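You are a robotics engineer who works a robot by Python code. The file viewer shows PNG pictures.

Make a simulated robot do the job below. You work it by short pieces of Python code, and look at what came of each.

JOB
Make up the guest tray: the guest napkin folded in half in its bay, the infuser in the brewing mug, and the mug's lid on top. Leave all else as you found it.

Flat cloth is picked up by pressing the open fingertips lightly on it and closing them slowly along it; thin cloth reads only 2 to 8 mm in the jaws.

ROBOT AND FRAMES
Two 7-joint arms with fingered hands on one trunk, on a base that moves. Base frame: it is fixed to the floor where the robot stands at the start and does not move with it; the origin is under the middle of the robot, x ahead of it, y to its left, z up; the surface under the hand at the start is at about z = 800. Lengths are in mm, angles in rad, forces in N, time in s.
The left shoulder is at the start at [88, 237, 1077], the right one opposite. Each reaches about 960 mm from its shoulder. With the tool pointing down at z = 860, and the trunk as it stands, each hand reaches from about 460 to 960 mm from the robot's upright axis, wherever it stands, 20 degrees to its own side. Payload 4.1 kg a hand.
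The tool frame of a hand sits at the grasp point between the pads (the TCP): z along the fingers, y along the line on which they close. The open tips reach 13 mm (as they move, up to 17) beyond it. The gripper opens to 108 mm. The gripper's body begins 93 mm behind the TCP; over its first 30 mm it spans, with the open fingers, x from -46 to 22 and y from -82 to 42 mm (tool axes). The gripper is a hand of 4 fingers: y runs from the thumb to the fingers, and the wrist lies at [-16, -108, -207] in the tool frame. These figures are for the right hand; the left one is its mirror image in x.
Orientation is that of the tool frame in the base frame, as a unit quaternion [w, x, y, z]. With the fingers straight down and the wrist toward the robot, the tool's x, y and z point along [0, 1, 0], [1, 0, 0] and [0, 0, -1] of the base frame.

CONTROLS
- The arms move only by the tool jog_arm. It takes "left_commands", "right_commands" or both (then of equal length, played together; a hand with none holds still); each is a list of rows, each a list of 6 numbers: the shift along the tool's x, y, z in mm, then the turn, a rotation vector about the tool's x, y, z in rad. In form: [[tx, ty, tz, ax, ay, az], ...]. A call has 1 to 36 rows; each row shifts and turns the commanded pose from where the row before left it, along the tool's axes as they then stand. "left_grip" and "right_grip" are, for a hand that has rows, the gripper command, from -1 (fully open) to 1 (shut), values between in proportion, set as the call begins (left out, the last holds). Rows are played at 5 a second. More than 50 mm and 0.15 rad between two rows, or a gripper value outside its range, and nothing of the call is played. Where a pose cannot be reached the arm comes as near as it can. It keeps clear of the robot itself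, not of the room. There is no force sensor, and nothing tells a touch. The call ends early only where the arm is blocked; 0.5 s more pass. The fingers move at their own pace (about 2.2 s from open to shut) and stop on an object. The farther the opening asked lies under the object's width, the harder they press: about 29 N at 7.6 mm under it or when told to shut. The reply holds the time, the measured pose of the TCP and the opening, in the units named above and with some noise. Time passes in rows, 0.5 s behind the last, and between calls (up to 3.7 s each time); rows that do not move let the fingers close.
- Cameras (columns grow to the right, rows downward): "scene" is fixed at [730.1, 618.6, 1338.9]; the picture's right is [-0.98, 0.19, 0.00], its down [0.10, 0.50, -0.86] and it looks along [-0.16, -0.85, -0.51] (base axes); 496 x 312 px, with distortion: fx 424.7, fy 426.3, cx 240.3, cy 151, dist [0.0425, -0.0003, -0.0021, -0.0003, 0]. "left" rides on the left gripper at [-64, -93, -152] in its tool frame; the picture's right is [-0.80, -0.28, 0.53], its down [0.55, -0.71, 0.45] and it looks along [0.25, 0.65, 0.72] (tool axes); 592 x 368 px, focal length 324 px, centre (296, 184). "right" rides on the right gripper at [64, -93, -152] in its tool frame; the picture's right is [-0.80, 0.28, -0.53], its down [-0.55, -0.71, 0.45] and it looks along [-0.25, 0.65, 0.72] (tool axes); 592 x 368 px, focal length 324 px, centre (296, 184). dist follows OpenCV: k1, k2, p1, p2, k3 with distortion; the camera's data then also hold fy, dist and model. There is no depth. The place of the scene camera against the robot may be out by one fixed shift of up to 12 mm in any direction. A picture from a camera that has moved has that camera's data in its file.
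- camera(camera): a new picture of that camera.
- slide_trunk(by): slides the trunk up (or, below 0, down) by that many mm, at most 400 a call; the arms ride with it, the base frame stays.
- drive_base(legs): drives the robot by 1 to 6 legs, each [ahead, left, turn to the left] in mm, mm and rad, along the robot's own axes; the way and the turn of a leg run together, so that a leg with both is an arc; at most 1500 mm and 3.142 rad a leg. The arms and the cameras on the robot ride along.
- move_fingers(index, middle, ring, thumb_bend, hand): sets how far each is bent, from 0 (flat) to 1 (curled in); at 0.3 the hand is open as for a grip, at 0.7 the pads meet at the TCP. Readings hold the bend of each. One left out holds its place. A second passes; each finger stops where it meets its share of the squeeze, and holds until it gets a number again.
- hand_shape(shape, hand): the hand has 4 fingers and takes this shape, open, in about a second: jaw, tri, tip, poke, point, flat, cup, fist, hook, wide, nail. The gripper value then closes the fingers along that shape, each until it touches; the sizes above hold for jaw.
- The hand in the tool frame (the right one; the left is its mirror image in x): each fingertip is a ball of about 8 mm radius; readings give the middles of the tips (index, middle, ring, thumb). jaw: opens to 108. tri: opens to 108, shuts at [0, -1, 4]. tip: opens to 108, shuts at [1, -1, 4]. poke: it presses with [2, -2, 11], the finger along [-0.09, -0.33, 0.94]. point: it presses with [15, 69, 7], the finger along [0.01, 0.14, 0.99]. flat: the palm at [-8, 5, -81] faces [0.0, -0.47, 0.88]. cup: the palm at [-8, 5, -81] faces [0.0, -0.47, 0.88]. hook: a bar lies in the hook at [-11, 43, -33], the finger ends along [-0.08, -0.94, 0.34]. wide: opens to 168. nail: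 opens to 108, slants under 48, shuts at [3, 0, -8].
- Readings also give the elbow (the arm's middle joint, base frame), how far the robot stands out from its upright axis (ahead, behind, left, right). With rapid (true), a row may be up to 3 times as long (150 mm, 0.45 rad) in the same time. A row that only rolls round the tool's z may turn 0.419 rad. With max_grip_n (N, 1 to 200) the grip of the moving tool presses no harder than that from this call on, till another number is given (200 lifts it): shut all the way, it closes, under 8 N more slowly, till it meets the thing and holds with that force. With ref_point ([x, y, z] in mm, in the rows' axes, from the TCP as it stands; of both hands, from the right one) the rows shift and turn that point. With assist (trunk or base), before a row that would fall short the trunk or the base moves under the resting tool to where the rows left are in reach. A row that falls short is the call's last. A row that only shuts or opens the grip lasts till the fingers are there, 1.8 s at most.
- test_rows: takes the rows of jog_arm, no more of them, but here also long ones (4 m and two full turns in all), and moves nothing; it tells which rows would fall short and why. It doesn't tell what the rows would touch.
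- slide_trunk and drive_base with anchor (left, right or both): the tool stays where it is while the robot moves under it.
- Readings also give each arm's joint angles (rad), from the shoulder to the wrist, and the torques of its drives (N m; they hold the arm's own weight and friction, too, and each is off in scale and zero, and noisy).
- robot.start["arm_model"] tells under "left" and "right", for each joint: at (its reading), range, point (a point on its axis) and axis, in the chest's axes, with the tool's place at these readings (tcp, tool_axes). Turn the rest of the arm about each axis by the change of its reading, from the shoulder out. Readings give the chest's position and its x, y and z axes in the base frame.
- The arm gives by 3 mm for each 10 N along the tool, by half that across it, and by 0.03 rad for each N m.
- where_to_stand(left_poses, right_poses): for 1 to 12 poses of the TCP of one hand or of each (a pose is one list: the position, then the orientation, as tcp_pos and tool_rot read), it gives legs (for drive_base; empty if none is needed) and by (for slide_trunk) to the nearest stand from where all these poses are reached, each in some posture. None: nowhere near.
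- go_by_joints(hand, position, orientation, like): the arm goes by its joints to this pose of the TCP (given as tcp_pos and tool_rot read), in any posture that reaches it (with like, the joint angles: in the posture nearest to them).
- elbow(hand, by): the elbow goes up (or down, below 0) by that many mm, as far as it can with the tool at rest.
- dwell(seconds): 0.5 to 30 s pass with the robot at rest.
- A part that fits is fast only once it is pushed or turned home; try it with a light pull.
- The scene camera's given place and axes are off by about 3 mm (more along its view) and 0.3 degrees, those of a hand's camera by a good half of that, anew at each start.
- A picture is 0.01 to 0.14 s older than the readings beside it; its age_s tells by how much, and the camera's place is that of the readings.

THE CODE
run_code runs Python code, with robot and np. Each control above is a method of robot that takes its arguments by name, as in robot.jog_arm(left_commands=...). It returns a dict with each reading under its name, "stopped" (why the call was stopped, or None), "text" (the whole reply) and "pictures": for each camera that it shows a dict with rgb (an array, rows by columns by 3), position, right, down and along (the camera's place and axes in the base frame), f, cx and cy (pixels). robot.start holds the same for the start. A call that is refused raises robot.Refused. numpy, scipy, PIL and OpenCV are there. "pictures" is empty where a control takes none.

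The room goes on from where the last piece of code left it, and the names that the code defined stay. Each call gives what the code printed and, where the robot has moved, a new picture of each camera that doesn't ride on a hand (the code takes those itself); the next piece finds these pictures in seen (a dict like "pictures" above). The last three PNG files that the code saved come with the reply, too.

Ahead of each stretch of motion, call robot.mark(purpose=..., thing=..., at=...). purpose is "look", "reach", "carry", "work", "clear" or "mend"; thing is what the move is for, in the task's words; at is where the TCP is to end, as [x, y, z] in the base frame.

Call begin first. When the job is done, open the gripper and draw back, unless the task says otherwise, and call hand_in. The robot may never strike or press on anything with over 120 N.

Request:
begin()

```text
The code runs in /workdir/runs/start0.
t: 0.0
left_tcp_pos: [617.9, 271.4, 990.7]
left_tool_rot: [-0.001, 0.707, 0.707, -0.001]
left_gripper_width: 107.5
left_shape: jaw
left_bend: [0.3, 0.3, 0.3, 0.3]
left_fingertips: [[-9.4, 61.1, 4.9], [10.3, 62.0, 4.5], [28.3, 61.4, -0.3], [7.3, -61.0, 2.1]]
left_joint angles: [0.958, 1.08, -0.497, 2.199, 1.051, -1.742, 1.049]
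left_joint torques: [19.4, 12.56, 9.06, -0.64, -1.31, 0.21, -0.04]
left_elbow: [332.8, 525.7, 1019.1]
right_tcp_pos: [601.3, -298.2, 1052.1]
right_tool_rot: [0.0, 0.707, 0.707, -0.002]
right_gripper_width: 107.7
right_shape: jaw
right_bend: [0.3, 0.3, 0.3, 0.3]
right_fingertips: [[9.5, 61.3, 3.8], [-10.7, 61.6, 3.9], [-28.4, 62.0, 0.3], [-7.2, -60.7, 1.1]]
right_joint angles: [1.148, 1.264, -0.475, 1.801, -1.864, 1.649, -2.463]
right_joint torques: [20.72, 10.43, 10.02, -1.47, 0.16, -0.71, 0.02]
right_elbow: [310.2, -549.5, 1103.3]
trunk travel left (down, up): [-575.0, 365.0]
robot x, y, heading: [-2.1, 0.2, 0.003]
stands out: [699.0, 289.0, 604.0, 630.0]
chest position: [3.6, -1.0, 1068.5]
chest axes: [[1.0, 0.0, -0.004], [0.0, 1.0, 0.0002], [0.004, -0.0002, 1.0]]
at 0 s; pictures: scene
```

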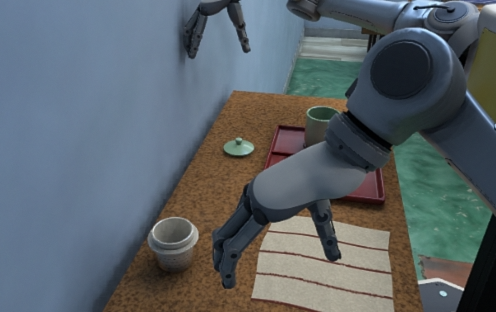

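```python
from PIL import Image
import cv2, json
def save(p,name,s=2):
    im=Image.fromarray(np.asarray(p['rgb']).astype(np.uint8)); im=im.resize((im.width*s,im.height*s),Image.LANCZOS); im.save(name)
P0={}
for c in ['scene','left','right']:
    r=robot.camera(camera=c)
    p=r['pictures'][c]; P0[c]=p
    print(c,{k:v for k,v in p.items() if k!='rgb'})
    save(p,c+'.png',3 if c=='scene' else 2)
print(robot.start.keys())
print(robot.start['arm_model'])
print(r['text'])
```

```text
scene {'position': array([ 730.1,  618.6, 1338.9]), 'right': array([-0.982,  0.189,  0.   ]), 'down': array([ 0.0957,  0.4972, -0.8624]), 'along': array([-0.163 , -0.8468, -0.5063]), 'f': 424.7, 'cx': 240.3, 'cy': 151.0, 'fy': 426.3, 'dist': array([ 0.0425, -0.0003, -0.0021, -0.0003,  0.    ]), 'model': 'radial', 'age_s': 0.06}
left {'position': array([ 524.9,  206.2, 1143.3]), 'right': array([-0.2835, -0.7983, -0.5314]), 'down': array([-0.7073,  0.5483, -0.4464]), 'along': array([ 0.6477,  0.2493, -0.72  ]), 'f': 324.5, 'cx': 296.0, 'cy': 184.0, 'age_s': 0.042}
right {'position': array([ 508.7, -233.8, 1202.6]), 'right': array([ 0.2855, -0.7976,  0.5314]), 'down': array([-0.7054, -0.5501, -0.4469]), 'along': array([ 0.6488, -0.2474, -0.7197]), 'f': 324.5, 'cx': 296.0, 'cy': 184.0, 'age_s': 0.04}
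dict_keys(['stopped', 'text', 't', 'left_tcp_pos', 'left_tool_rot', 'left_gripper_width', 'left_shape', 'left_bend', 'left_fingertips', 'left_joint angles', 'left_joint torques', 'left_elbow', 'right_tcp_pos', 'right_tool_rot', 'right_gripper_width', 'right_shape', 'right_bend', 'right_fingertips', 'right_joint angles', 'right_joint torques', 'right_elbow', 'trunk travel left (down, up)', 'robot x, y, heading', 'stands out', 'chest position', 'chest axes', 'pictures', 'arm_model'])
{'left': {'at': [0.95871, 1.08106, -0.49812, 2.19929, 1.05086, -1.74166, 1.04964], 'range': [[-1.15192, 2.96706], [-0.40143, 2.56563], [-2.56563, 2.56563], [0.03491, 2.51327], [-2.86234, 2.86234], [-2.00713, 2.00713], [-3.00197, 3.00197]], 'point': [[65.7, 165.9, 0.5], [83.5, 236.7, 9.4], [150.3, 327.8, -11.2], [330.9, 525.3, -46.6], [390.5, 446.4, 2.2], [499.9, 287.2, 133.7], [533.3, 287.2, 90.0]], 'axis': [[0.0012, -0.9554, -0.2953], [0.5714, -0.2417, 0.7843], [-0.582, -0.7931, 0.1796], [0.2353, -0.3756, -0.8964], [-0.2875, 0.8541, -0.4334], [-0.6888, -0.4988, -0.5261], [-0.6069, 0.0, 0.7948]], 'slides': [False, False, False, False, False, False, False], 'tcp': [609.5, 270.9, -72.5], 'tool_axes': [[-0.0008, 1.0, -0.0006], [1.0, 0.0008, 0.0064], [0.0064, -0.0006, -1.0]]}, 'right': {'at': [1.14773, 1.26327, -0.47473, 1.80031, -1.86454, 1.64986, -2.46283], 'range': [[-1.15192, 2.96706], [-0.40143, 2.56563], [-2.56563, 2.56563], [0.03491, 2.51327], [-2.86234, 2.86234], [-2.00713, 2.00713], [-3.00197, 3.00197]], 'point': [[65.7, -165.4, 0.6], [85.5, -235.2, 12.9], [145.3, -333.3, 15.3], [307.0, -548.1, 38.4], [388.1, -505.0, 99.4], [483.1, -313.7, 194.4], [516.5, -313.7, 150.7]], 'axis': [[-0.0012, -0.9553, 0.2957], [-0.4071, -0.2696, -0.8727], [0.5205, -0.8536, 0.021], [-0.4815, -0.2731, 0.8328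], [0.5682, 0.6262, 0.5339], [-0.4993, 0.7781, -0.3811], [0.6071, 0.0004, -0.7946]], 'slides': [False, False, False, False, False, False, False], 'tcp': [592.7, -297.4, -11.8], 'tool_axes': [[-0.0006, 1.0, 0.0], [1.0, 0.0006, 0.0066], [0.0066, 0.0, -1.0]]}}
taken
at 0 s; pictures: scene.png, left.png, right.png
```

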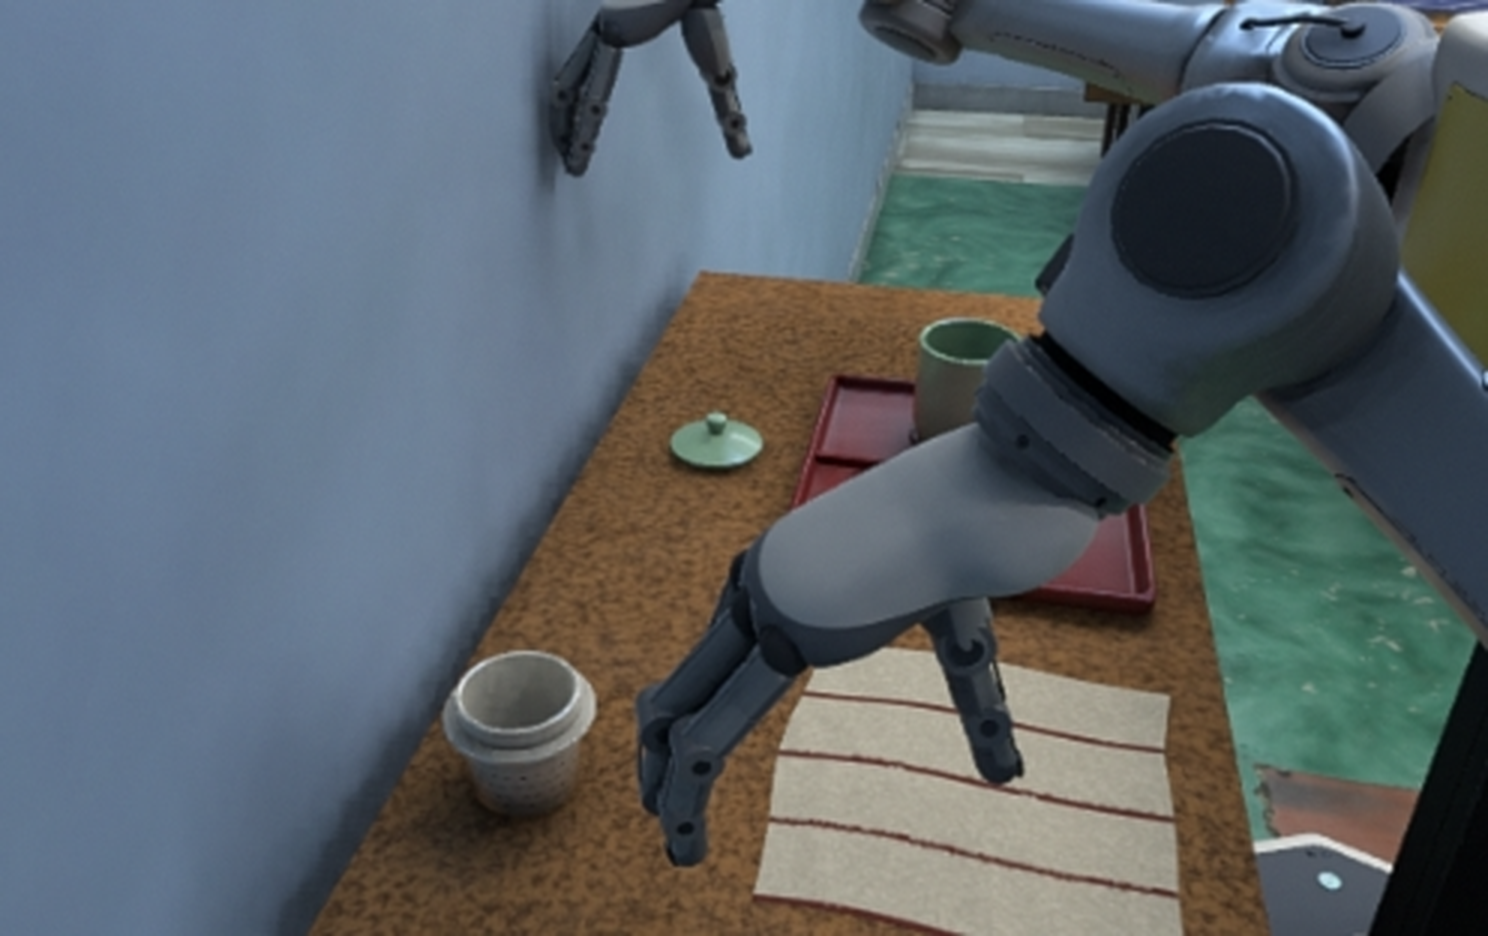

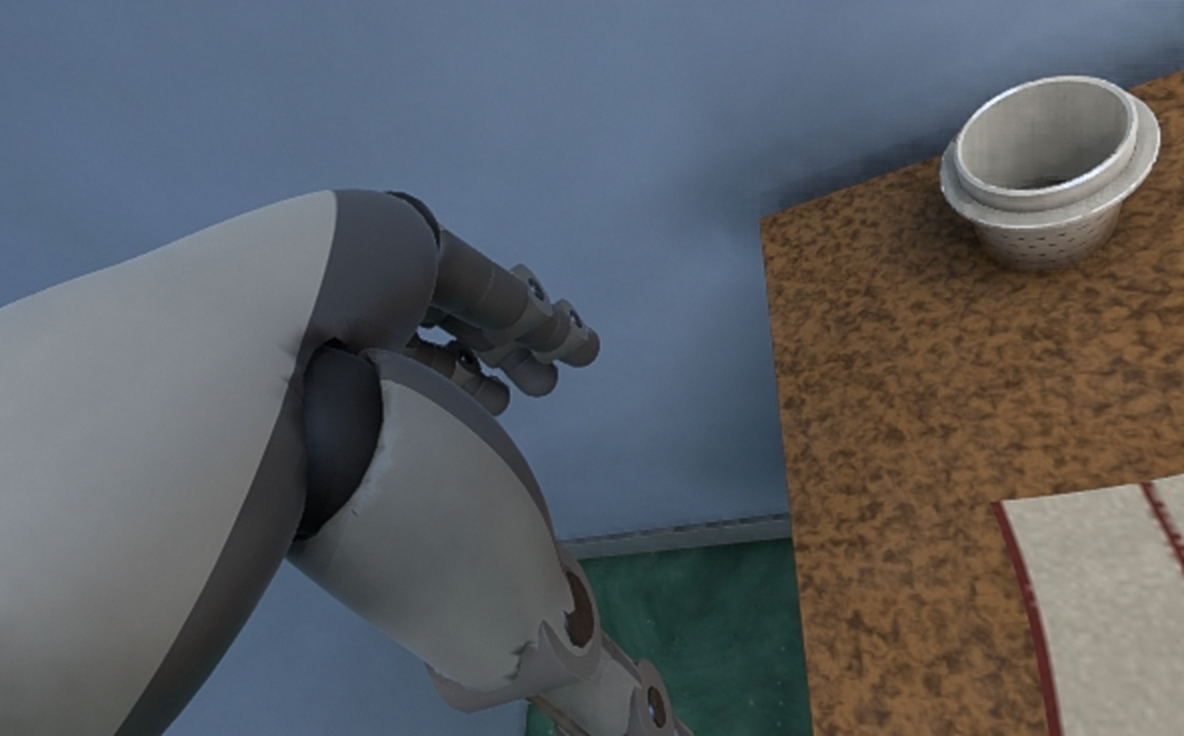

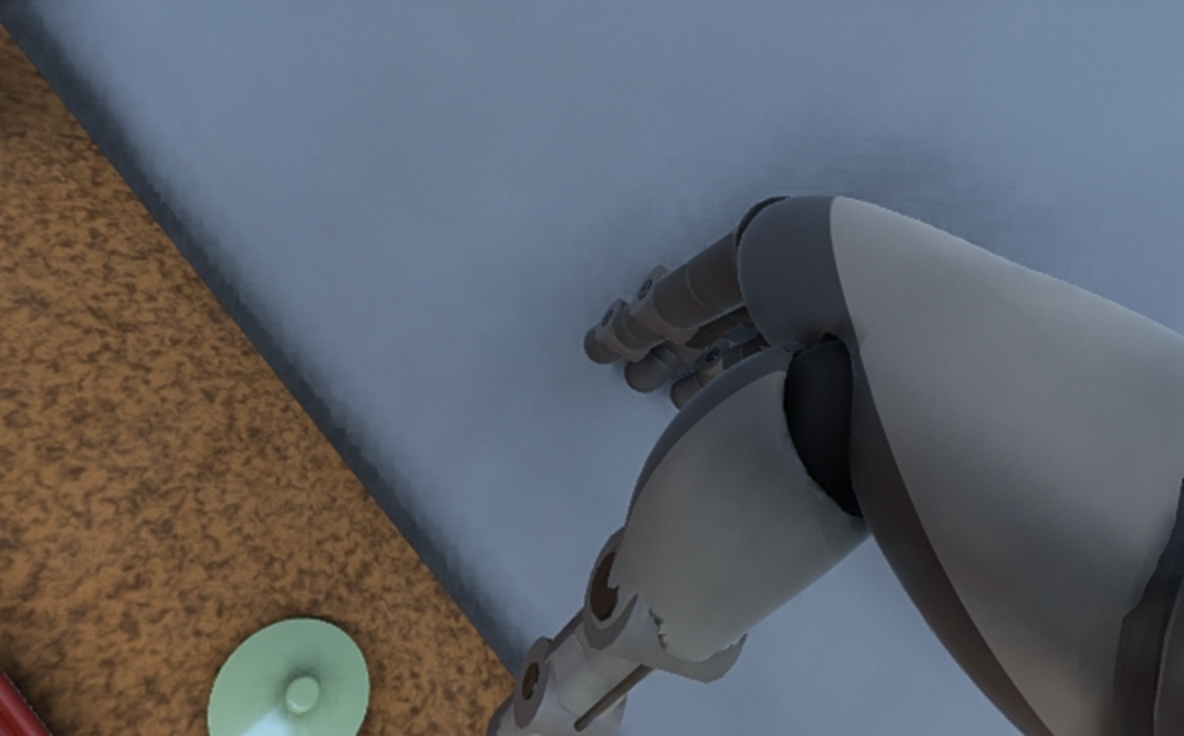

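```python
from scipy.spatial.transform import Rotation as Rot
np.set_printoptions(precision=1,suppress=True,linewidth=160)
def ray(p,u,v):
    f=p['f']; fy=p.get('fy',f)
    if 'dist' in p and p['dist'] is not None:
        K=np.array([[f,0,p['cx']],[0,fy,p['cy']],[0,0,1]])
        x,y=cv2.undistortPoints(np.array([[[u,v]]],float),K,np.array(p['dist'],float))[0,0]
    else: x,y=(u-p['cx'])/f,(v-p['cy'])/fy
    d=np.array(p['right'])*x+np.array(p['down'])*y+np.array(p['along'])
    return np.array(p['position'],float),d/np.linalg.norm(d)
def onz(p,u,v,z=800,s=1):
    o,d=ray(p,(u+.5)/s-.5,(v+.5)/s-.5); return o+d*(z-o[2])/d[2]
def proj(p,X):
    X=np.atleast_2d(np.array(X,float))-np.array(p['position'])
    c=np.stack([X@p['right'],X@p['down'],X@p['along']],1)
    x=c[:,0]/c[:,2];y=c[:,1]/c[:,2]
    if 'dist' in p and p['dist'] is not None:
        k1,k2,p1,p2,k3=p['dist']; r2=x*x+y*y; g=1+k1*r2+k2*r2**2+k3*r2**3
        x,y=x*g+2*p1*x*y+p2*(r2+2*x*x), y*g+p1*(r2+2*y*y)+2*p2*x*y
    return np.stack([p['cx']+p['f']*x,p['cy']+p.get('fy',p['f'])*y],1)
def tri(obs):
    A=np.zeros((3,3));b=np.zeros(3);R=[]
    for p,u,v,s in obs:
        o,d=ray(p,(u+.5)/s-.5,(v+.5)/s-.5);M=np.eye(3)-np.outer(d,d);A+=M;b+=M@o;R.append((M,o))
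    X=np.linalg.solve(A,b);return X,[round(float(np.linalg.norm(M@(X-o))),1) for M,o in R]
S=P0['scene'];L=P0['left'];Rr=P0['right']
for n,(u,v) in dict(tblfar_wall=(700,271),wallnear=(310,930),tbl_front=(1182,460),tbl_front2=(1268,930),nap1=(755,897),nap2=(1170,696),nap3=(880,648),nap4=(1181,930),tray1=(835,376),tray2=(1152,608),inf_base=(524,790),lid=(716,445)).items():
    print(n,onz(S,u,v,800,3))
print('L')
for n,(u,v) in dict(corner=(762,218),wall2=(1180,72),edge=(812,730),nap=(995,503),nap_stripe=(1145,484)).items(): print(n,onz(L,u,v,800,2))
for n,(u,v) in dict(w1=(0,25),w2=(510,675),lid=(290,700)).items(): print(n,onz(Rr,u,v,800,2))
print(tri([(S,755,897,3),(L,995,503,2)]))
print(tri([(S,716,418,3),(Rr,303,692,2)]))
print(tri([(S,519,690,3),(L,1046,134,2)]))
def crop(p,box,name,s=6):
    im=Image.fromarray(np.asarray(p['rgb']).astype(np.uint8)).crop(box); im=im.resize((im.width*s,im.height*s),Image.BICUBIC); im.save(name)
crop(S,(200,80,420,230),'a.png',6)
crop(S,(130,190,420,312),'b.png',5)
```

```text
tblfar_wall [ 505.3 -677.   800. ]
wallnear [852.3 145.8 800. ]
tbl_front [ 186.2 -200.9  800. ]
tbl_front2 [374.5 237.1 800. ]
nap1 [626.  169.5 800. ]
nap2 [336.6  65.1 800. ]
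nap3 [501.5 -14.1 800. ]
nap4 [417.6 229.4 800. ]
tray1 [ 426.1 -403.1  800. ]
tray2 [304.7 -20.7 800. ]
inf_base [740.5  69.9 800. ]
lid [ 558.7 -298.4  800. ]
L
corner [860.2 167.  800. ]
wall2 [770.8 -43.  800. ]
edge [572.1 291.3 800. ]
nap [622.7 166.5 800. ]
nap_stripe [601.8 115.  800. ]
w1 [825.3  87.1 800. ]
w2 [ 621.4 -397.5  800. ]
lid [ 561.  -286.5  800. ]
(array([624.6, 165.6, 794.9]), [0.5, 0.5])
(array([ 561.4, -285.6,  833.2]), [0.4, 0.4])
(array([738.2,  53.1, 860.8]), [0.9, 0.9])
at 0 s; pictures: a.png, b.png
```

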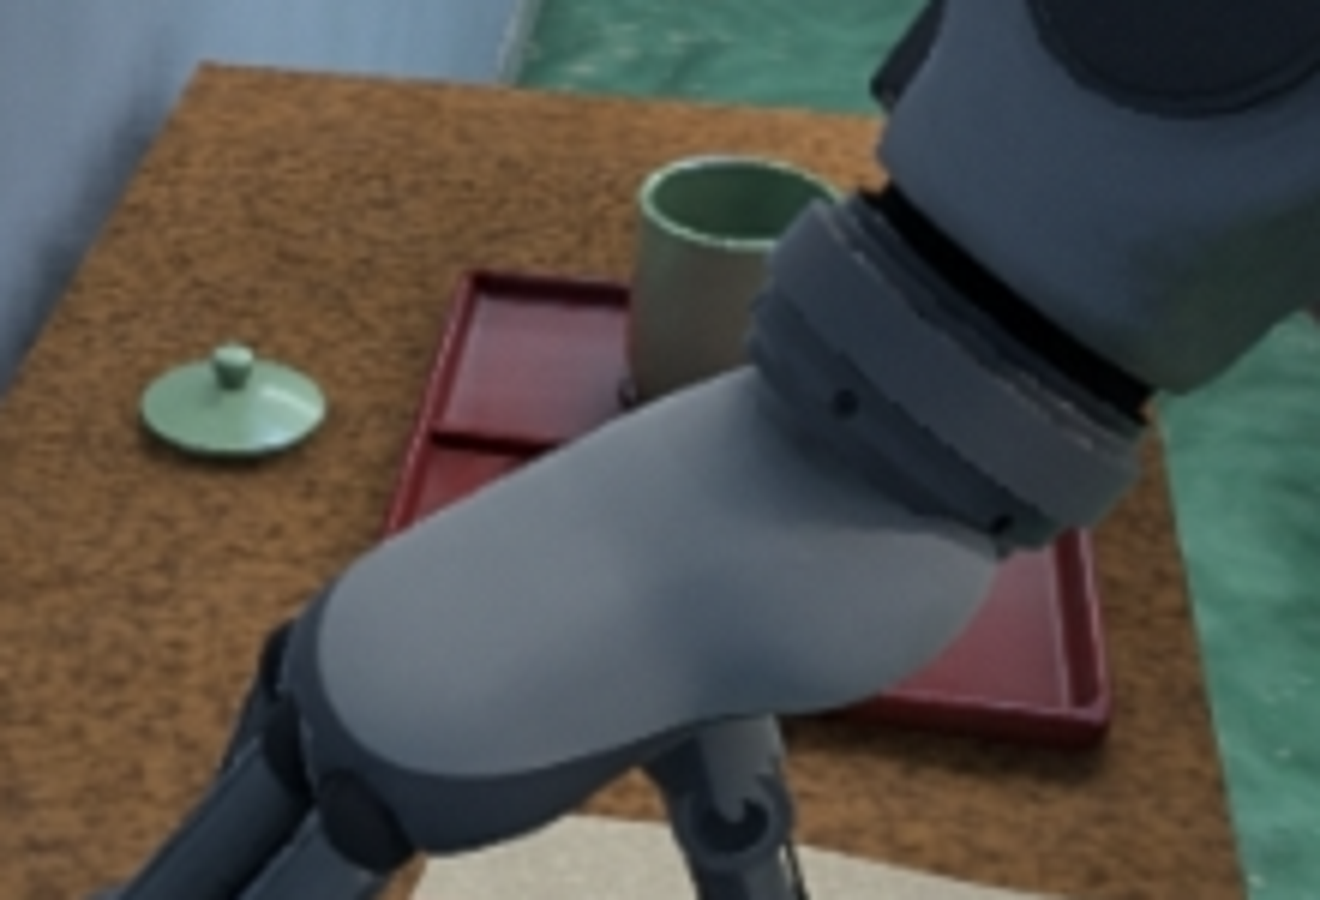

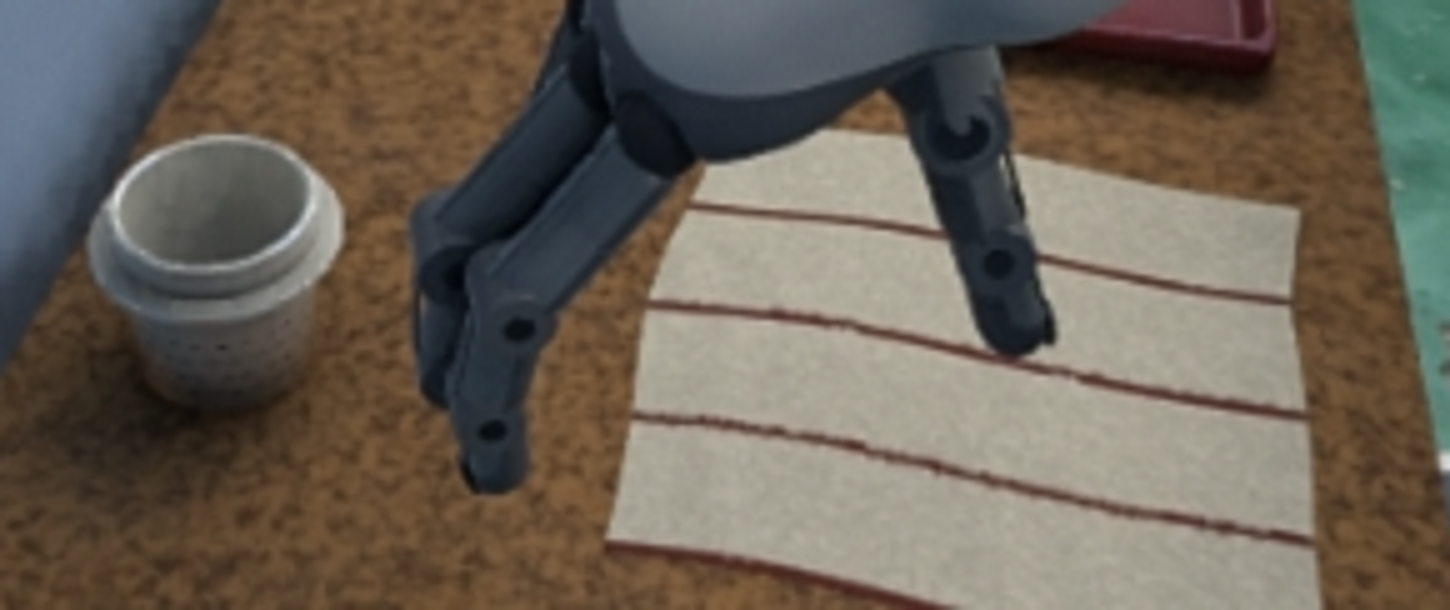

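```python
TH=-0.398
A=np.array([np.cos(TH),np.sin(TH),0]);B=np.array([-np.sin(TH),np.cos(TH),0]);K=np.array([0,0,1.])
M=np.stack([A,B,K],1)
def T(X): return np.asarray(X,float)@M
def W(X): return np.asarray(X,float)@M.T
def rect(p,z,name,a=(230,760),b=(-300,480),s=1.6,grid=50):
    aa=np.arange(a[1],a[0],-1/s);bb=np.arange(b[1],b[0],-1/s)
    G=np.stack(np.meshgrid(aa,bb,indexing='ij'),-1).reshape(-1,2)
    X=W(np.c_[G,np.full(len(G),z)])
    uv=proj(p,X); uv[(X-p['position'])@p['along']<=1]=-1e3
    uv=uv.reshape(len(aa),len(bb),2).astype(np.float32)
    im=cv2.remap(np.asarray(p['rgb']).astype(np.uint8),uv[...,0],uv[...,1],cv2.INTER_CUBIC)
    im=np.ascontiguousarray(im); ov=im.copy()
    if grid:
        for x in range(int(np.ceil(a[0]/grid))*grid,int(a[1]),grid):
            r=int(round((a[1]-x)*s));cv2.line(ov,(0,r),(im.shape[1],r),(255,255,0),1);cv2.putText(im,str(x),(2,r-2),0,.45,(255,255,0),1);cv2.putText(ov,str(x),(2,r-2),0,.45,(255,255,0),1)
        for y in range(int(np.ceil(b[0]/grid))*grid,int(b[1]),grid):
            c=int(round((b[1]-y)*s));cv2.line(ov,(c,0),(c,im.shape[0]),(255,255,0),1);cv2.putText(im,str(y),(c+2,12),0,.45,(255,255,0),1);cv2.putText(ov,str(y),(c+2,12),0,.45,(255,255,0),1)
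    im=cv2.addWeighted(im,.7,ov,.3,0)
    if name: Image.fromarray(im).save(name)
    return im
rect(S,800,'a.png');rect(L,800,'b.png');
for n,(u,v,z) in dict(trayfar=(835,377,815),divider=(817,457,815),traynear=(1152,598,815),mug=(968,340,900)).items(): print(n,T(onz(S,u,v,z,3)))
print(T([738.2,53.1,860.8]),T([561.4,-285.6,833.2]),T(S['position']))
print(T(robot.start['left_tcp_pos']),T(robot.start['right_tcp_pos']))
```

```text
trayfar [ 545.6 -175.   815. ]
divider [541.2 -31.1 815. ]
traynear [292.  108.4 815. ]
mug [431.9 -94.3 900. ]
[659.9 335.1 860.8] [628.2 -45.7 833.2] [ 433.3  853.2 1338.9]
[464.4 489.7 990.7] [ 669.9  -41.8 1052.1]
at 0 s; pictures: a.png, b.png
```

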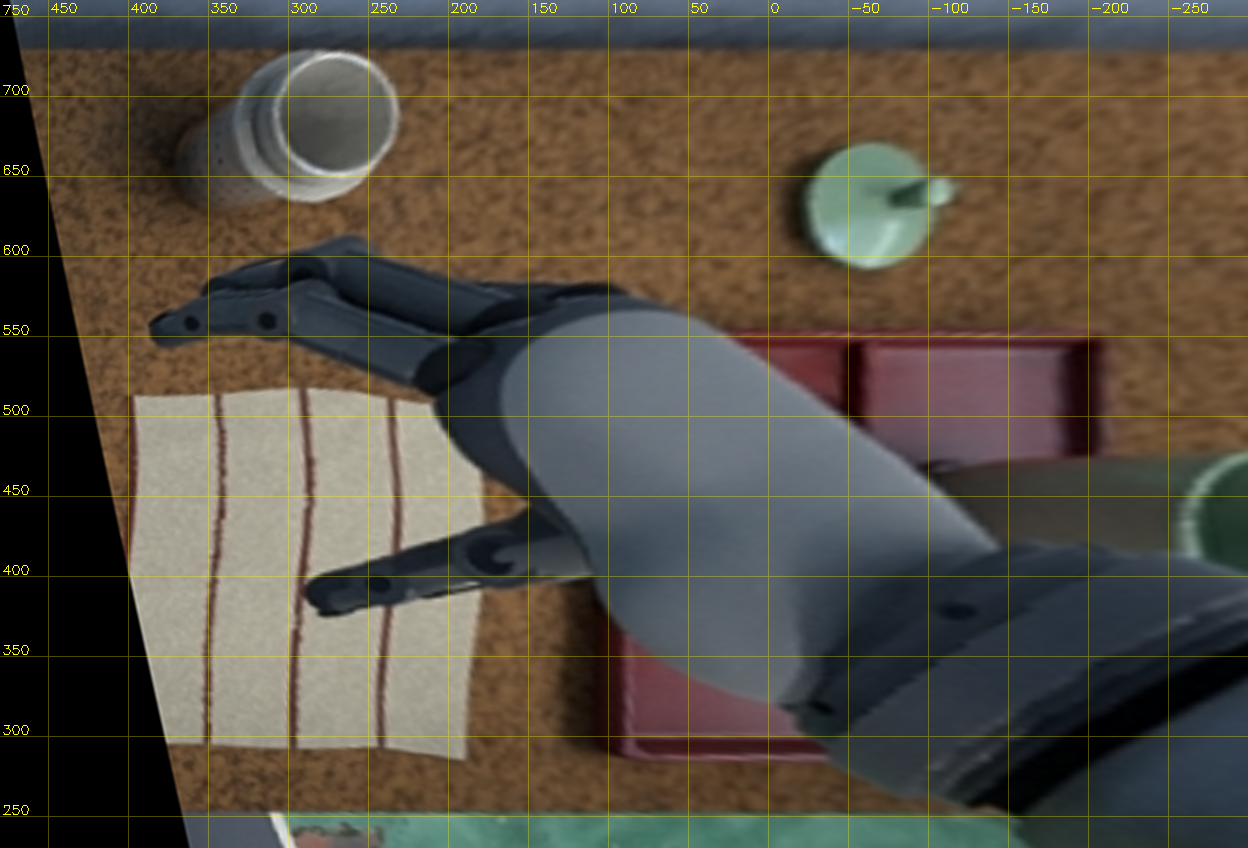

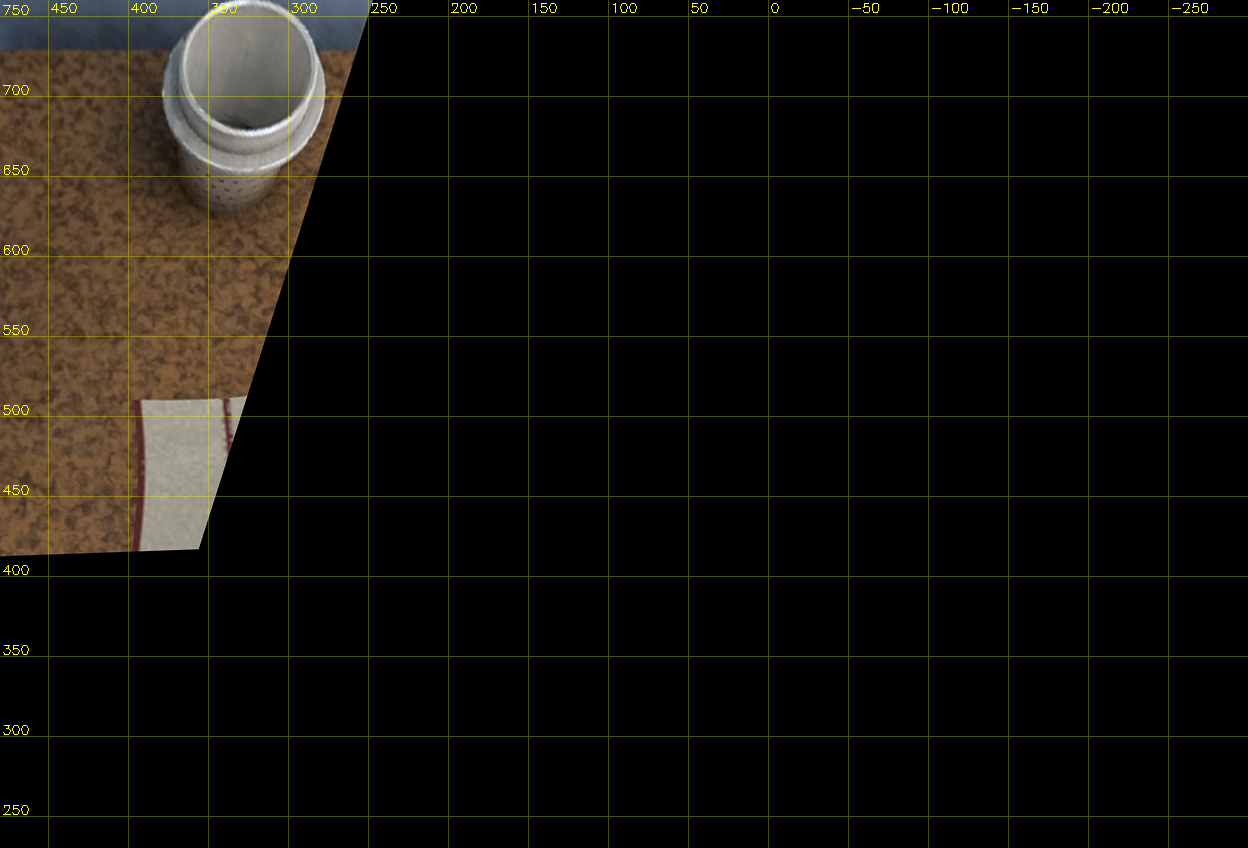

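```python
def q2R(q): return Rot.from_quat([q[1],q[2],q[3],q[0]]).as_matrix()
def R2q(R):
    q=Rot.from_matrix(R).as_quat(); return [float(q[3]),float(q[0]),float(q[1]),float(q[2])]
def Rdown(yaw,tilt=0.):
    # yaw: direction of tool y in the table frame (0 = towards the wall, + to the left); tilt: fingers swing towards +b
    y=np.cos(yaw)*A+np.sin(yaw)*B; z=-K; x=np.cross(y,z)
    return Rot.from_rotvec(A*tilt).as_matrix()@np.stack([x,y,z],1)
def pose(t,R): return [float(v) for v in W(t)]+R2q(R)
h=np.pi/2
print(T(Rdown(h,0.5)[:,2]))
Lp=[pose([470,292,808],Rdown(-h)),pose([470,292,940],Rdown(-h)),pose([485,90,930],Rdown(-h)),pose([485,-10,825],Rdown(-h,0.5)),pose([660,335,855],Rdown(-h)),pose([432,-94,990],Rdown(-h)),pose([432,-94,920],Rdown(-h))]
Rp=[pose([335,292,808],Rdown(h)),pose([335,292,940],Rdown(h)),pose([350,90,930],Rdown(h)),pose([350,-10,825],Rdown(h,0.5)),pose([628,-46,830],Rdown(0)),pose([432,-94,960],Rdown(0))]
r=robot.where_to_stand(left_poses=Lp,right_poses=Rp);print(r['text'])
r=robot.where_to_stand(left_poses=Lp[:4],right_poses=Rp[:4]);print(r['text'])
AM=robot.start['arm_model']
def fk(side,q):
    m=AM[side];R=np.eye(3);t=np.zeros(3);pts=[]
    for i in range(7):
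        p=np.array(m['point'][i]);ax=np.array(m['axis'][i]);ax/=np.linalg.norm(ax)
        pts.append(R@p+t)
        Ri=Rot.from_rotvec(ax*(q[i]-m['at'][i])).as_matrix()
        t=R@(p-Ri@p)+t;R=R@Ri
    return R@np.array(m['tcp'])+t,R@np.array(m['tool_axes']).T,pts
from scipy.optimize import least_squares
def ik(side,pos,Rg,q0,chest,head):
    Rc=Rot.from_rotvec([0,0,head]).as_matrix();p=Rc.T@(pos-chest);Rg=Rc.T@Rg
    lo,hi=np.array(AM[side]['range']).T;mid=(lo+hi)/2;hw=(hi-lo)/2
    def f(q):
        a,b,_=fk(side,q)
        return np.r_[a-p,300*Rot.from_matrix(b@Rg.T).as_rotvec(),0.5*(q-q0),2*((q-mid)/hw)**5]
    s=least_squares(f,np.clip(q0,lo+1e-3,hi-1e-3),bounds=(lo,hi))
    a,b,pts=fk(side,s.x)
    return s.x,np.linalg.norm(s.fun[:6]),np.min(np.minimum(s.x-lo,hi-s.x)),T(Rc@pts[3]+chest)
for (a0,b0,hd) in [(0,0,0),(-130,130,TH),(-130,60,-0.15)]:
    print(a0,b0,hd)
    for side,PP in (('left',Lp),('right',Rp)):
        q=np.array(AM[side]['at'])
        for P in PP:
            q,e,mg,el=ik(side,np.array(P[:3]),q2R(P[3:]),q,W([a0,b0,1068]),hd)
            print(side,T(P[:3]),np.round(q,2).tolist(),round(e,1),round(mg,2),el)
```

```text
[ 0.   0.5 -0.9]
legs: [[75.0, 75.0, 0.0], [0.0, 0.0, -0.262]]
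by: -100.0
legs: []
by: 0.0
0 0 0
left [470. 292. 808.] [0.98, 0.79, -0.81, 1.89, 1.77, -1.4, -0.8] 0.0 0.61 [185.2 556.6 959.1]
left [470. 292. 940.] [1.27, 0.91, -0.85, 1.88, 2.05, -1.4, -0.73] 0.0 0.61 [ 198.7  571.5 1070.8]
left [485.  90. 930.] [1.42, 0.57, -1.01, 1.93, 1.82, -1.2, -0.36] 0.0 0.59 [ 302.9  471.5 1072.2]
left [485. -10. 825.] [1.7, 0.15, -1.43, 1.69, 1.65, -1.24, -0.11] 0.0 0.55 [ 370.4  298.1 1118.6]
left [660. 335. 855.] [1.47, 0.42, -1.04, 0.73, 2.0, -1.55, -1.37] 0.0 0.46 [ 333.8  419.9 1072.4]
left [432. -94. 990.] [1.67, 0.25, -1.04, 1.9, 1.71, -1.11, 0.03] 0.0 0.61 [ 361.2  340.4 1131. ]
left [432. -94. 920.] [1.6, 0.25, -1.18, 1.94, 1.59, -1.0, 0.04] 0.0 0.58 [ 361.9  345.9 1097.8]
right [335. 292. 808.] [1.59, 0.51, -1.49, 1.92, -2.0, 0.82, -2.38] 0.0 0.59 [ 538.4  -72.1 1114.9]
right [335. 292. 940.] [1.85, 0.62, -1.45, 1.91, -1.63, 0.81, -2.51] 0.0 0.49 [ 519.8  -91.1 1225.3]
right [350.  90. 930.] [1.81, 1.18, -1.55, 2.4, -1.62, 0.71, -2.61] 0.0 0.11 [ 504.1 -302.9 1237.3]
right [350. -10. 825.] [0.94, 1.65, -1.46, 2.51, -2.15, -0.03, -2.94] 0.2 0.0 [ 399.  -489.5 1123. ]
right [628. -46. 830.] [1.44, 1.32, -1.48, 2.08, -2.16, 1.29, -1.53] 0.0 0.44 [ 497.  -373.2 1153.6]
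right [432. -94. 960.] [1.15, 1.31, -0.52, 2.51, -1.71, 2.01, -1.43] 24.1 0.0 [ 487.9 -396.9 1113.8]
-130 130 -0.398
left [470. 292. 808.] [0.87, 0.88, -0.68, 1.85, 1.65, -1.34, -0.62] 0.0 0.67 [221.8 610.1 949.4]
left [470. 292. 940.] [1.16, 1.03, -0.75, 1.85, 1.9, -1.35, -0.53] 0.0 0.66 [ 240.   622.9 1058.2]
left [485.  90. 930.] [1.37, 0.65, -0.97, 1.7, 1.71, -1.2, -0.28] 0.0 0.8 [ 321.9  482.9 1065.6]
left [485. -10. 825.] [1.63, 0.19, -1.39, 1.22, 1.67, -1.32, -0.23] 0.0 0.59 [ 333.3  283.7 1095.4]
left [660. 335. 855.] [1.42, 0.56, -0.95, 0.56, 1.91, -1.51, -1.31] 0.0 0.5 [ 332.8  443.6 1073.5]
left [432. -94. 990.] [1.63, 0.32, -1.04, 1.52, 1.65, -1.16, -0.04] 0.0 0.72 [ 339.1  331.4 1121. ]
left [432. -94. 920.] [1.54, 0.31, -1.13, 1.56, 1.57, -1.06, -0.04] 0.0 0.71 [ 340.8  338.2 1084.4]
right [335. 292. 808.] [1.75, 0.46, -1.74, 1.73, -1.57, 0.46, -3.0] 34.4 0.0 [ 334.8 -113.  1162.4]
right [335. 292. 940.] [1.64, 0.53, -1.25, 1.76, -1.57, 0.93, -3.0] 45.7 0.0 [ 335.3 -146.2 1143.6]
right [350.  90. 930.] [1.8, 1.02, -1.63, 2.15, -1.57, 0.62, -3.0] 90.1 0.0 [ 256.7 -300.8 1227.6]
right [350. -10. 825.] [1.84, 1.14, -2.29, 1.89, -2.6, -0.69, -2.3] 0.0 0.26 [ 225.6 -342.2 1225.4]
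right [628. -46. 830.] [1.66, 0.87, -1.8, 1.3, -1.76, 0.77, -2.17] 0.0 0.77 [ 295.  -268.  1168.6]
right [432. -94. 960.] [1.81, 1.37, -1.6, 2.04, -1.8, 1.11, -1.98] 0.0 0.48 [ 162.9 -391.9 1237.7]
-130 60 -0.15
left [470. 292. 808.] [1.07, 0.67, -0.8, 1.56, 1.72, -1.41, -0.85] 0.0 0.59 [177.4 543.5 966.4]
left [470. 292. 940.] [1.35, 0.79, -0.9, 1.56, 1.98, -1.41, -0.78] 0.0 0.59 [ 189.1  557.7 1077.3]
left [485.  90. 930.] [1.48, 0.45, -1.02, 1.49, 1.83, -1.25, -0.53] 0.0 0.76 [ 259.5  435.8 1079.8]
left [485. -10. 825.] [1.7, -0.01, -1.41, 1.06, 1.74, -1.31, -0.45] 0.0 0.39 [ 276.3  242.5 1100.3]
left [660. 335. 855.] [1.5, 0.27, -0.66, 0.36, 1.58, -1.55, -1.46] 49.6 0.33 [ 275.7  373.7 1076.5]
left [432. -94. 990.] [1.65, 0.14, -0.97, 1.4, 1.7, -1.23, -0.24] 0.0 0.54 [ 281.2  302.7 1112.6]
left [432. -94. 920.] [1.59, 0.15, -1.11, 1.45, 1.68, -1.09, -0.25] 0.0 0.55 [ 281.7  312.6 1087.7]
right [335. 292. 808.] [1.62, 0.6, -1.64, 1.69, -1.57, 0.57, -3.0] 8.1 0.0 [ 393.  -122.9 1133.3]
right [335. 292. 940.] [1.56, 0.64, -1.2, 1.72, -1.57, 1.0, -3.0] 15.6 0.0 [ 394.2 -143.5 1126.6]
right [350.  90. 930.] [1.38, 1.12, -1.12, 2.15, -1.57, 0.99, -3.0] 51.7 0.0 [ 345.9 -330.4 1126.2]
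right [350. -10. 825.] [1.78, 1.41, -2.25, 2.09, -2.59, -0.47, -2.33] 0.0 0.28 [ 273.6 -397.1 1212.1]
right [628. -46. 830.] [1.64, 1.11, -1.79, 1.52, -1.92, 0.89, -1.92] 0.0 0.78 [ 347.4 -308.1 1179.2]
right [432. -94. 960.] [1.82, 1.55, -1.59, 2.21, -1.84, 1.26, -1.78] 0.0 0.31 [ 233.6 -422.6 1234.5]
at 0 s; pictures: scene
```

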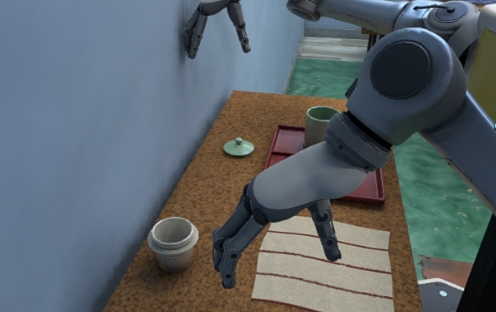

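```python
Lp=[pose([470,292,808],Rdown(-h)),pose([470,292,940],Rdown(-h)),pose([485,90,930],Rdown(-h)),pose([485,-10,825],Rdown(-h,0.5)),pose([660,335,855],Rdown(-0.8)),pose([432,-94,990],Rdown(-0.8)),pose([432,-94,920],Rdown(-0.8))]
Rp=[pose([330,292,808],Rdown(h)),pose([330,292,940],Rdown(h)),pose([340,90,930],Rdown(h)),pose([340,-10,825],Rdown(h,0.2)),pose([628,-46,830],Rdown(0.6)),pose([628,-46,960],Rdown(0.6)),pose([432,-94,960],Rdown(0.6))]
for (x0,y0,hd,dz) in [(-100,0,0,0),(-140,0,0,0),(-120,0,0.12,0),(-120,-40,0.15,0),(-120,0,0,-50)]:
    print(x0,y0,hd,dz)
    for side,PP in (('left',Lp),('right',Rp)):
        q=np.array(AM[side]['at'])
        for P in PP:
            q,e,mg,el=ik(side,np.array(P[:3]),q2R(P[3:]),q,np.array([x0,y0,1068+dz]),hd)
            print(side,T(P[:3]),np.round(q,2).tolist(),round(e,1),round(mg,2),el)
```

```text
-100 0 0 0
left [470. 292. 808.] [1.13, 0.66, -0.85, 1.45, 1.82, -1.48, -1.05] 0.0 0.53 [153.2 479.6 984.4]
left [470. 292. 940.] [1.41, 0.77, -0.96, 1.44, 2.08, -1.49, -0.99] 0.0 0.52 [ 159.7  491.4 1093.8]
left [485.  90. 930.] [1.48, 0.49, -1.02, 1.53, 1.92, -1.29, -0.66] 0.0 0.72 [ 230.3  402.9 1084.6]
left [485. -10. 825.] [1.69, 0.1, -1.42, 1.34, 1.73, -1.29, -0.43] 0.0 0.5 [ 280.4  244.4 1109.5]
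left [660. 335. 855.] [1.51, 0.25, -0.8, 0.37, 1.59, -1.24, -0.9] 2.1 0.33 [ 264.9  323.2 1074.6]
left [432. -94. 990.] [1.61, 0.26, -1.07, 1.88, 1.22, -1.27, 0.77] 0.0 0.64 [ 268.3  311.3 1107.3]
left [432. -94. 920.] [1.57, 0.28, -1.24, 1.91, 1.12, -1.13, 0.83] 0.0 0.61 [ 266.   320.6 1089.1]
right [330. 292. 808.] [1.61, 0.52, -1.57, 1.62, -1.7, 0.66, -2.79] 0.0 0.21 [ 446.9 -114.5 1120.1]
right [330. 292. 940.] [1.67, 0.59, -1.32, 1.63, -1.55, 0.92, -2.88] 0.0 0.12 [ 446.6 -132.3 1158.2]
right [340.  90. 930.] [1.39, 1.08, -1.11, 2.12, -1.55, 0.99, -2.95] 0.0 0.05 [ 442.5 -338.3 1122.2]
right [340. -10. 825.] [1.91, 1.3, -2.23, 2.32, -2.22, 0.06, -2.46] 0.0 0.2 [ 387.5 -388.  1244.4]
right [628. -46. 830.] [1.61, 1.27, -1.82, 1.65, -1.73, 0.61, -2.46] 0.0 0.54 [ 411.9 -386.6 1181.4]
right [628. -46. 960.] [1.65, 1.36, -1.55, 1.64, -1.56, 0.9, -2.65] 0.0 0.35 [ 391.7 -411.2 1202.1]
right [432. -94. 960.] [1.67, 1.65, -1.42, 2.31, -1.73, 1.05, -2.21] 0.0 0.2 [ 315.  -494.8 1215.1]
-140 0 0 0
left [470. 292. 808.] [1.21, 0.58, -0.87, 1.21, 1.83, -1.51, -1.17] 0.0 0.49 [145.  438.7 998.9]
left [470. 292. 940.] [1.47, 0.69, -1.01, 1.2, 2.09, -1.54, -1.11] 0.0 0.47 [ 149.1  448.4 1105.4]
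left [485.  90. 930.] [1.51, 0.43, -1.03, 1.33, 1.96, -1.34, -0.79] 0.0 0.67 [ 204.9  366.  1091.8]
left [485. -10. 825.] [1.7, 0.05, -1.42, 1.14, 1.76, -1.31, -0.58] 0.0 0.45 [ 245.   210.4 1104.4]
left [660. 335. 855.] [1.5, 0.25, -0.8, 0.37, 1.58, -1.18, -0.91] 33.7 0.33 [ 227.8  308.2 1073.9]
left [432. -94. 990.] [1.6, 0.26, -1.06, 1.77, 1.25, -1.25, 0.65] 0.0 0.66 [ 231.2  296.7 1105.7]
left [432. -94. 920.] [1.56, 0.27, -1.22, 1.8, 1.16, -1.11, 0.71] 0.0 0.67 [ 228.8  306.  1084.4]
right [330. 292. 808.] [1.51, 0.5, -1.46, 1.49, -1.64, 0.73, -2.99] 0.1 0.01 [ 412.4 -133.8 1084.8]
right [330. 292. 940.] [1.59, 0.55, -1.22, 1.51, -1.57, 1.0, -3.0] 3.2 0.0 [ 412.3 -141.1 1127.3]
right [340.  90. 930.] [1.35, 1.03, -1.07, 2.02, -1.57, 1.04, -3.0] 10.0 0.0 [ 411.  -340.5 1105.1]
right [340. -10. 825.] [2.0, 1.2, -2.32, 2.21, -2.31, -0.04, -2.3] 0.0 0.25 [ 357.6 -366.7 1265.7]
right [628. -46. 830.] [1.57, 1.2, -1.79, 1.5, -1.62, 0.61, -2.6] 0.0 0.4 [ 388.4 -380.5 1167.8]
right [628. -46. 960.] [1.6, 1.27, -1.49, 1.48, -1.54, 0.92, -2.74] 0.0 0.26 [ 373.3 -401.9 1188. ]
right [432. -94. 960.] [1.65, 1.58, -1.44, 2.19, -1.72, 1.03, -2.27] 0.0 0.32 [ 298.3 -492.9 1212.5]
-120 0 0.12 0
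left [470. 292. 808.] [1.27, 0.44, -0.9, 1.15, 1.82, -1.52, -1.19] 0.0 0.49 [ 144.2  431.6 1002.1]
left [470. 292. 940.] [1.53, 0.54, -1.03, 1.14, 2.09, -1.54, -1.13] 0.0 0.46 [ 147.8  441.2 1108.2]
left [485.  90. 930.] [1.57, 0.29, -1.04, 1.27, 1.96, -1.34, -0.82] 0.0 0.66 [ 199.9  357.7 1095.2]
left [485. -10. 825.] [1.76, -0.1, -1.42, 1.05, 1.81, -1.31, -0.63] 0.0 0.3 [ 234.1  196.5 1107.7]
left [660. 335. 855.] [1.54, 0.13, -0.82, 0.37, 1.58, -1.15, -0.9] 41.2 0.33 [ 217.8  308.9 1074.1]
left [432. -94. 990.] [1.69, 0.15, -1.1, 1.72, 1.29, -1.18, 0.64] 0.0 0.55 [ 220.4  296.3 1122.7]
left [432. -94. 920.] [1.66, 0.16, -1.28, 1.75, 1.21, -1.03, 0.71] 0.0 0.56 [ 219.3  304.  1107.5]
right [330. 292. 808.] [1.58, 0.67, -1.59, 1.67, -1.72, 0.65, -2.76] 0.0 0.24 [ 451.3 -111.2 1125. ]
right [330. 292. 940.] [1.64, 0.74, -1.33, 1.68, -1.55, 0.91, -2.86] 0.0 0.14 [ 450.5 -130.9 1161.9]
right [340.  90. 930.] [1.29, 1.22, -1.04, 2.15, -1.54, 1.0, -2.96] 0.0 0.04 [ 440.1 -338.7 1117.2]
right [340. -10. 825.] [2.0, 1.43, -2.39, 2.33, -2.27, 0.03, -2.44] 0.1 0.18 [ 381.6 -382.4 1250.6]
right [628. -46. 830.] [1.58, 1.41, -1.84, 1.67, -1.72, 0.6, -2.48] 0.0 0.52 [ 407.7 -384.  1182.2]
right [628. -46. 960.] [1.6, 1.51, -1.55, 1.65, -1.56, 0.9, -2.67] 0.0 0.33 [ 387.1 -409.  1199.3]
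right [432. -94. 960.] [1.57, 1.82, -1.36, 2.32, -1.71, 1.05, -2.26] 0.0 0.19 [ 304.  -494.3 1208.2]
-120 -40 0.15 0
left [470. 292. 808.] [1.28, 0.46, -0.92, 1.11, 1.86, -1.55, -1.26] 0.0 0.46 [ 142.7  407.3 1008.8]
left [470. 292. 940.] [1.54, 0.56, -1.05, 1.1, 2.13, -1.57, -1.21] 0.0 0.43 [ 145.1  415.2 1113.9]
left [485.  90. 930.] [1.56, 0.33, -1.04, 1.31, 1.99, -1.36, -0.85] 0.0 0.65 [ 194.3  346.8 1096. ]
left [485. -10. 825.] [1.74, -0.02, -1.43, 1.19, 1.79, -1.29, -0.61] 0.0 0.38 [ 239.8  202.8 1111. ]
left [660. 335. 855.] [1.53, 0.15, -0.8, 0.37, 1.58, -1.18, -0.95] 44.5 0.33 [ 220.1  288.9 1074.1]
left [432. -94. 990.] [1.64, 0.2, -1.07, 1.81, 1.29, -1.22, 0.62] 0.0 0.6 [ 218.6  292.4 1111.4]
left [432. -94. 920.] [1.6, 0.21, -1.24, 1.84, 1.2, -1.07, 0.68] 0.0 0.61 [ 215.9  301.  1093.1]
right [330. 292. 808.] [1.58, 0.6, -1.57, 1.61, -1.74, 0.68, -2.71] 0.0 0.29 [ 461.8 -109.  1120.2]
right [330. 292. 940.] [1.68, 0.68, -1.37, 1.62, -1.56, 0.9, -2.82] 0.0 0.18 [ 460.4 -127.  1169.2]
right [340.  90. 930.] [1.5, 1.2, -1.28, 2.14, -1.56, 0.88, -2.83] 0.0 0.17 [ 465.7 -330.3 1163.5]
right [340. -10. 825.] [1.7, 1.46, -2.0, 2.36, -2.14, 0.22, -2.56] 0.0 0.15 [ 419.5 -418.3 1202.6]
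right [628. -46. 830.] [1.55, 1.4, -1.75, 1.72, -1.83, 0.68, -2.34] 0.0 0.66 [ 436.9 -400.6 1176.5]
right [628. -46. 960.] [1.64, 1.49, -1.56, 1.7, -1.62, 0.93, -2.55] 0.0 0.45 [ 416.3 -422.8 1204.5]
right [432. -94. 960.] [1.61, 1.74, -1.35, 2.36, -1.75, 1.13, -2.1] 0.0 0.15 [ 354.8 -497.5 1211.3]
-120 0 0 -50
left [470. 292. 808.] [1.24, 0.66, -0.86, 1.35, 1.89, -1.52, -1.06] 0.0 0.48 [151.7 466.3 972.5]
left [470. 292. 940.] [1.52, 0.75, -0.99, 1.28, 2.15, -1.56, -1.03] 0.0 0.45 [ 155.9  465.7 1082.3]
left [485.  90. 930.] [1.57, 0.48, -1.0, 1.4, 2.0, -1.36, -0.71] 0.0 0.65 [ 218.3  381.  1070.3]
left [485. -10. 825.] [1.78, 0.11, -1.39, 1.25, 1.83, -1.34, -0.51] 0.0 0.51 [ 259.9  228.3 1091.7]
left [660. 335. 855.] [1.57, 0.27, -0.78, 0.37, 1.58, -1.27, -0.88] 17.7 0.33 [ 246.6  315.4 1050.8]
left [432. -94. 990.] [1.71, 0.29, -1.04, 1.78, 1.36, -1.26, 0.7] 0.0 0.7 [ 245.5  302.1 1102.8]
left [432. -94. 920.] [1.67, 0.31, -1.2, 1.84, 1.26, -1.12, 0.76] 0.0 0.67 [ 245.3  312.7 1081.8]
right [330. 292. 808.] [1.55, 0.54, -1.38, 1.58, -1.65, 0.83, -2.92] 0.0 0.08 [ 432.4 -133.9 1057.1]
right [330. 292. 940.] [1.63, 0.56, -1.13, 1.54, -1.54, 1.1, -2.97] 0.0 0.03 [ 428.5 -133.7 1096.1]
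right [340.  90. 930.] [1.23, 0.93, -0.73, 2.02, -1.56, 1.32, -3.0] 0.3 0.0 [ 433.6 -316.4 1013.8]
right [340. -10. 825.] [2.24, 1.21, -2.45, 2.3, -2.36, -0.08, -2.15] 0.0 0.11 [ 340.3 -361.3 1269.7]
right [628. -46. 830.] [1.67, 1.27, -1.79, 1.58, -1.59, 0.68, -2.6] 0.0 0.4 [ 390.5 -391.4 1146.4]
right [628. -46. 960.] [1.66, 1.32, -1.45, 1.52, -1.51, 1.02, -2.74] 0.0 0.26 [ 379.4 -406.2 1156. ]
right [432. -94. 960.] [1.71, 1.63, -1.35, 2.2, -1.6, 1.13, -2.32] 0.0 0.32 [ 299.7 -496.2 1173.1]
at 0 s; pictures: none, as the robot has not moved
```

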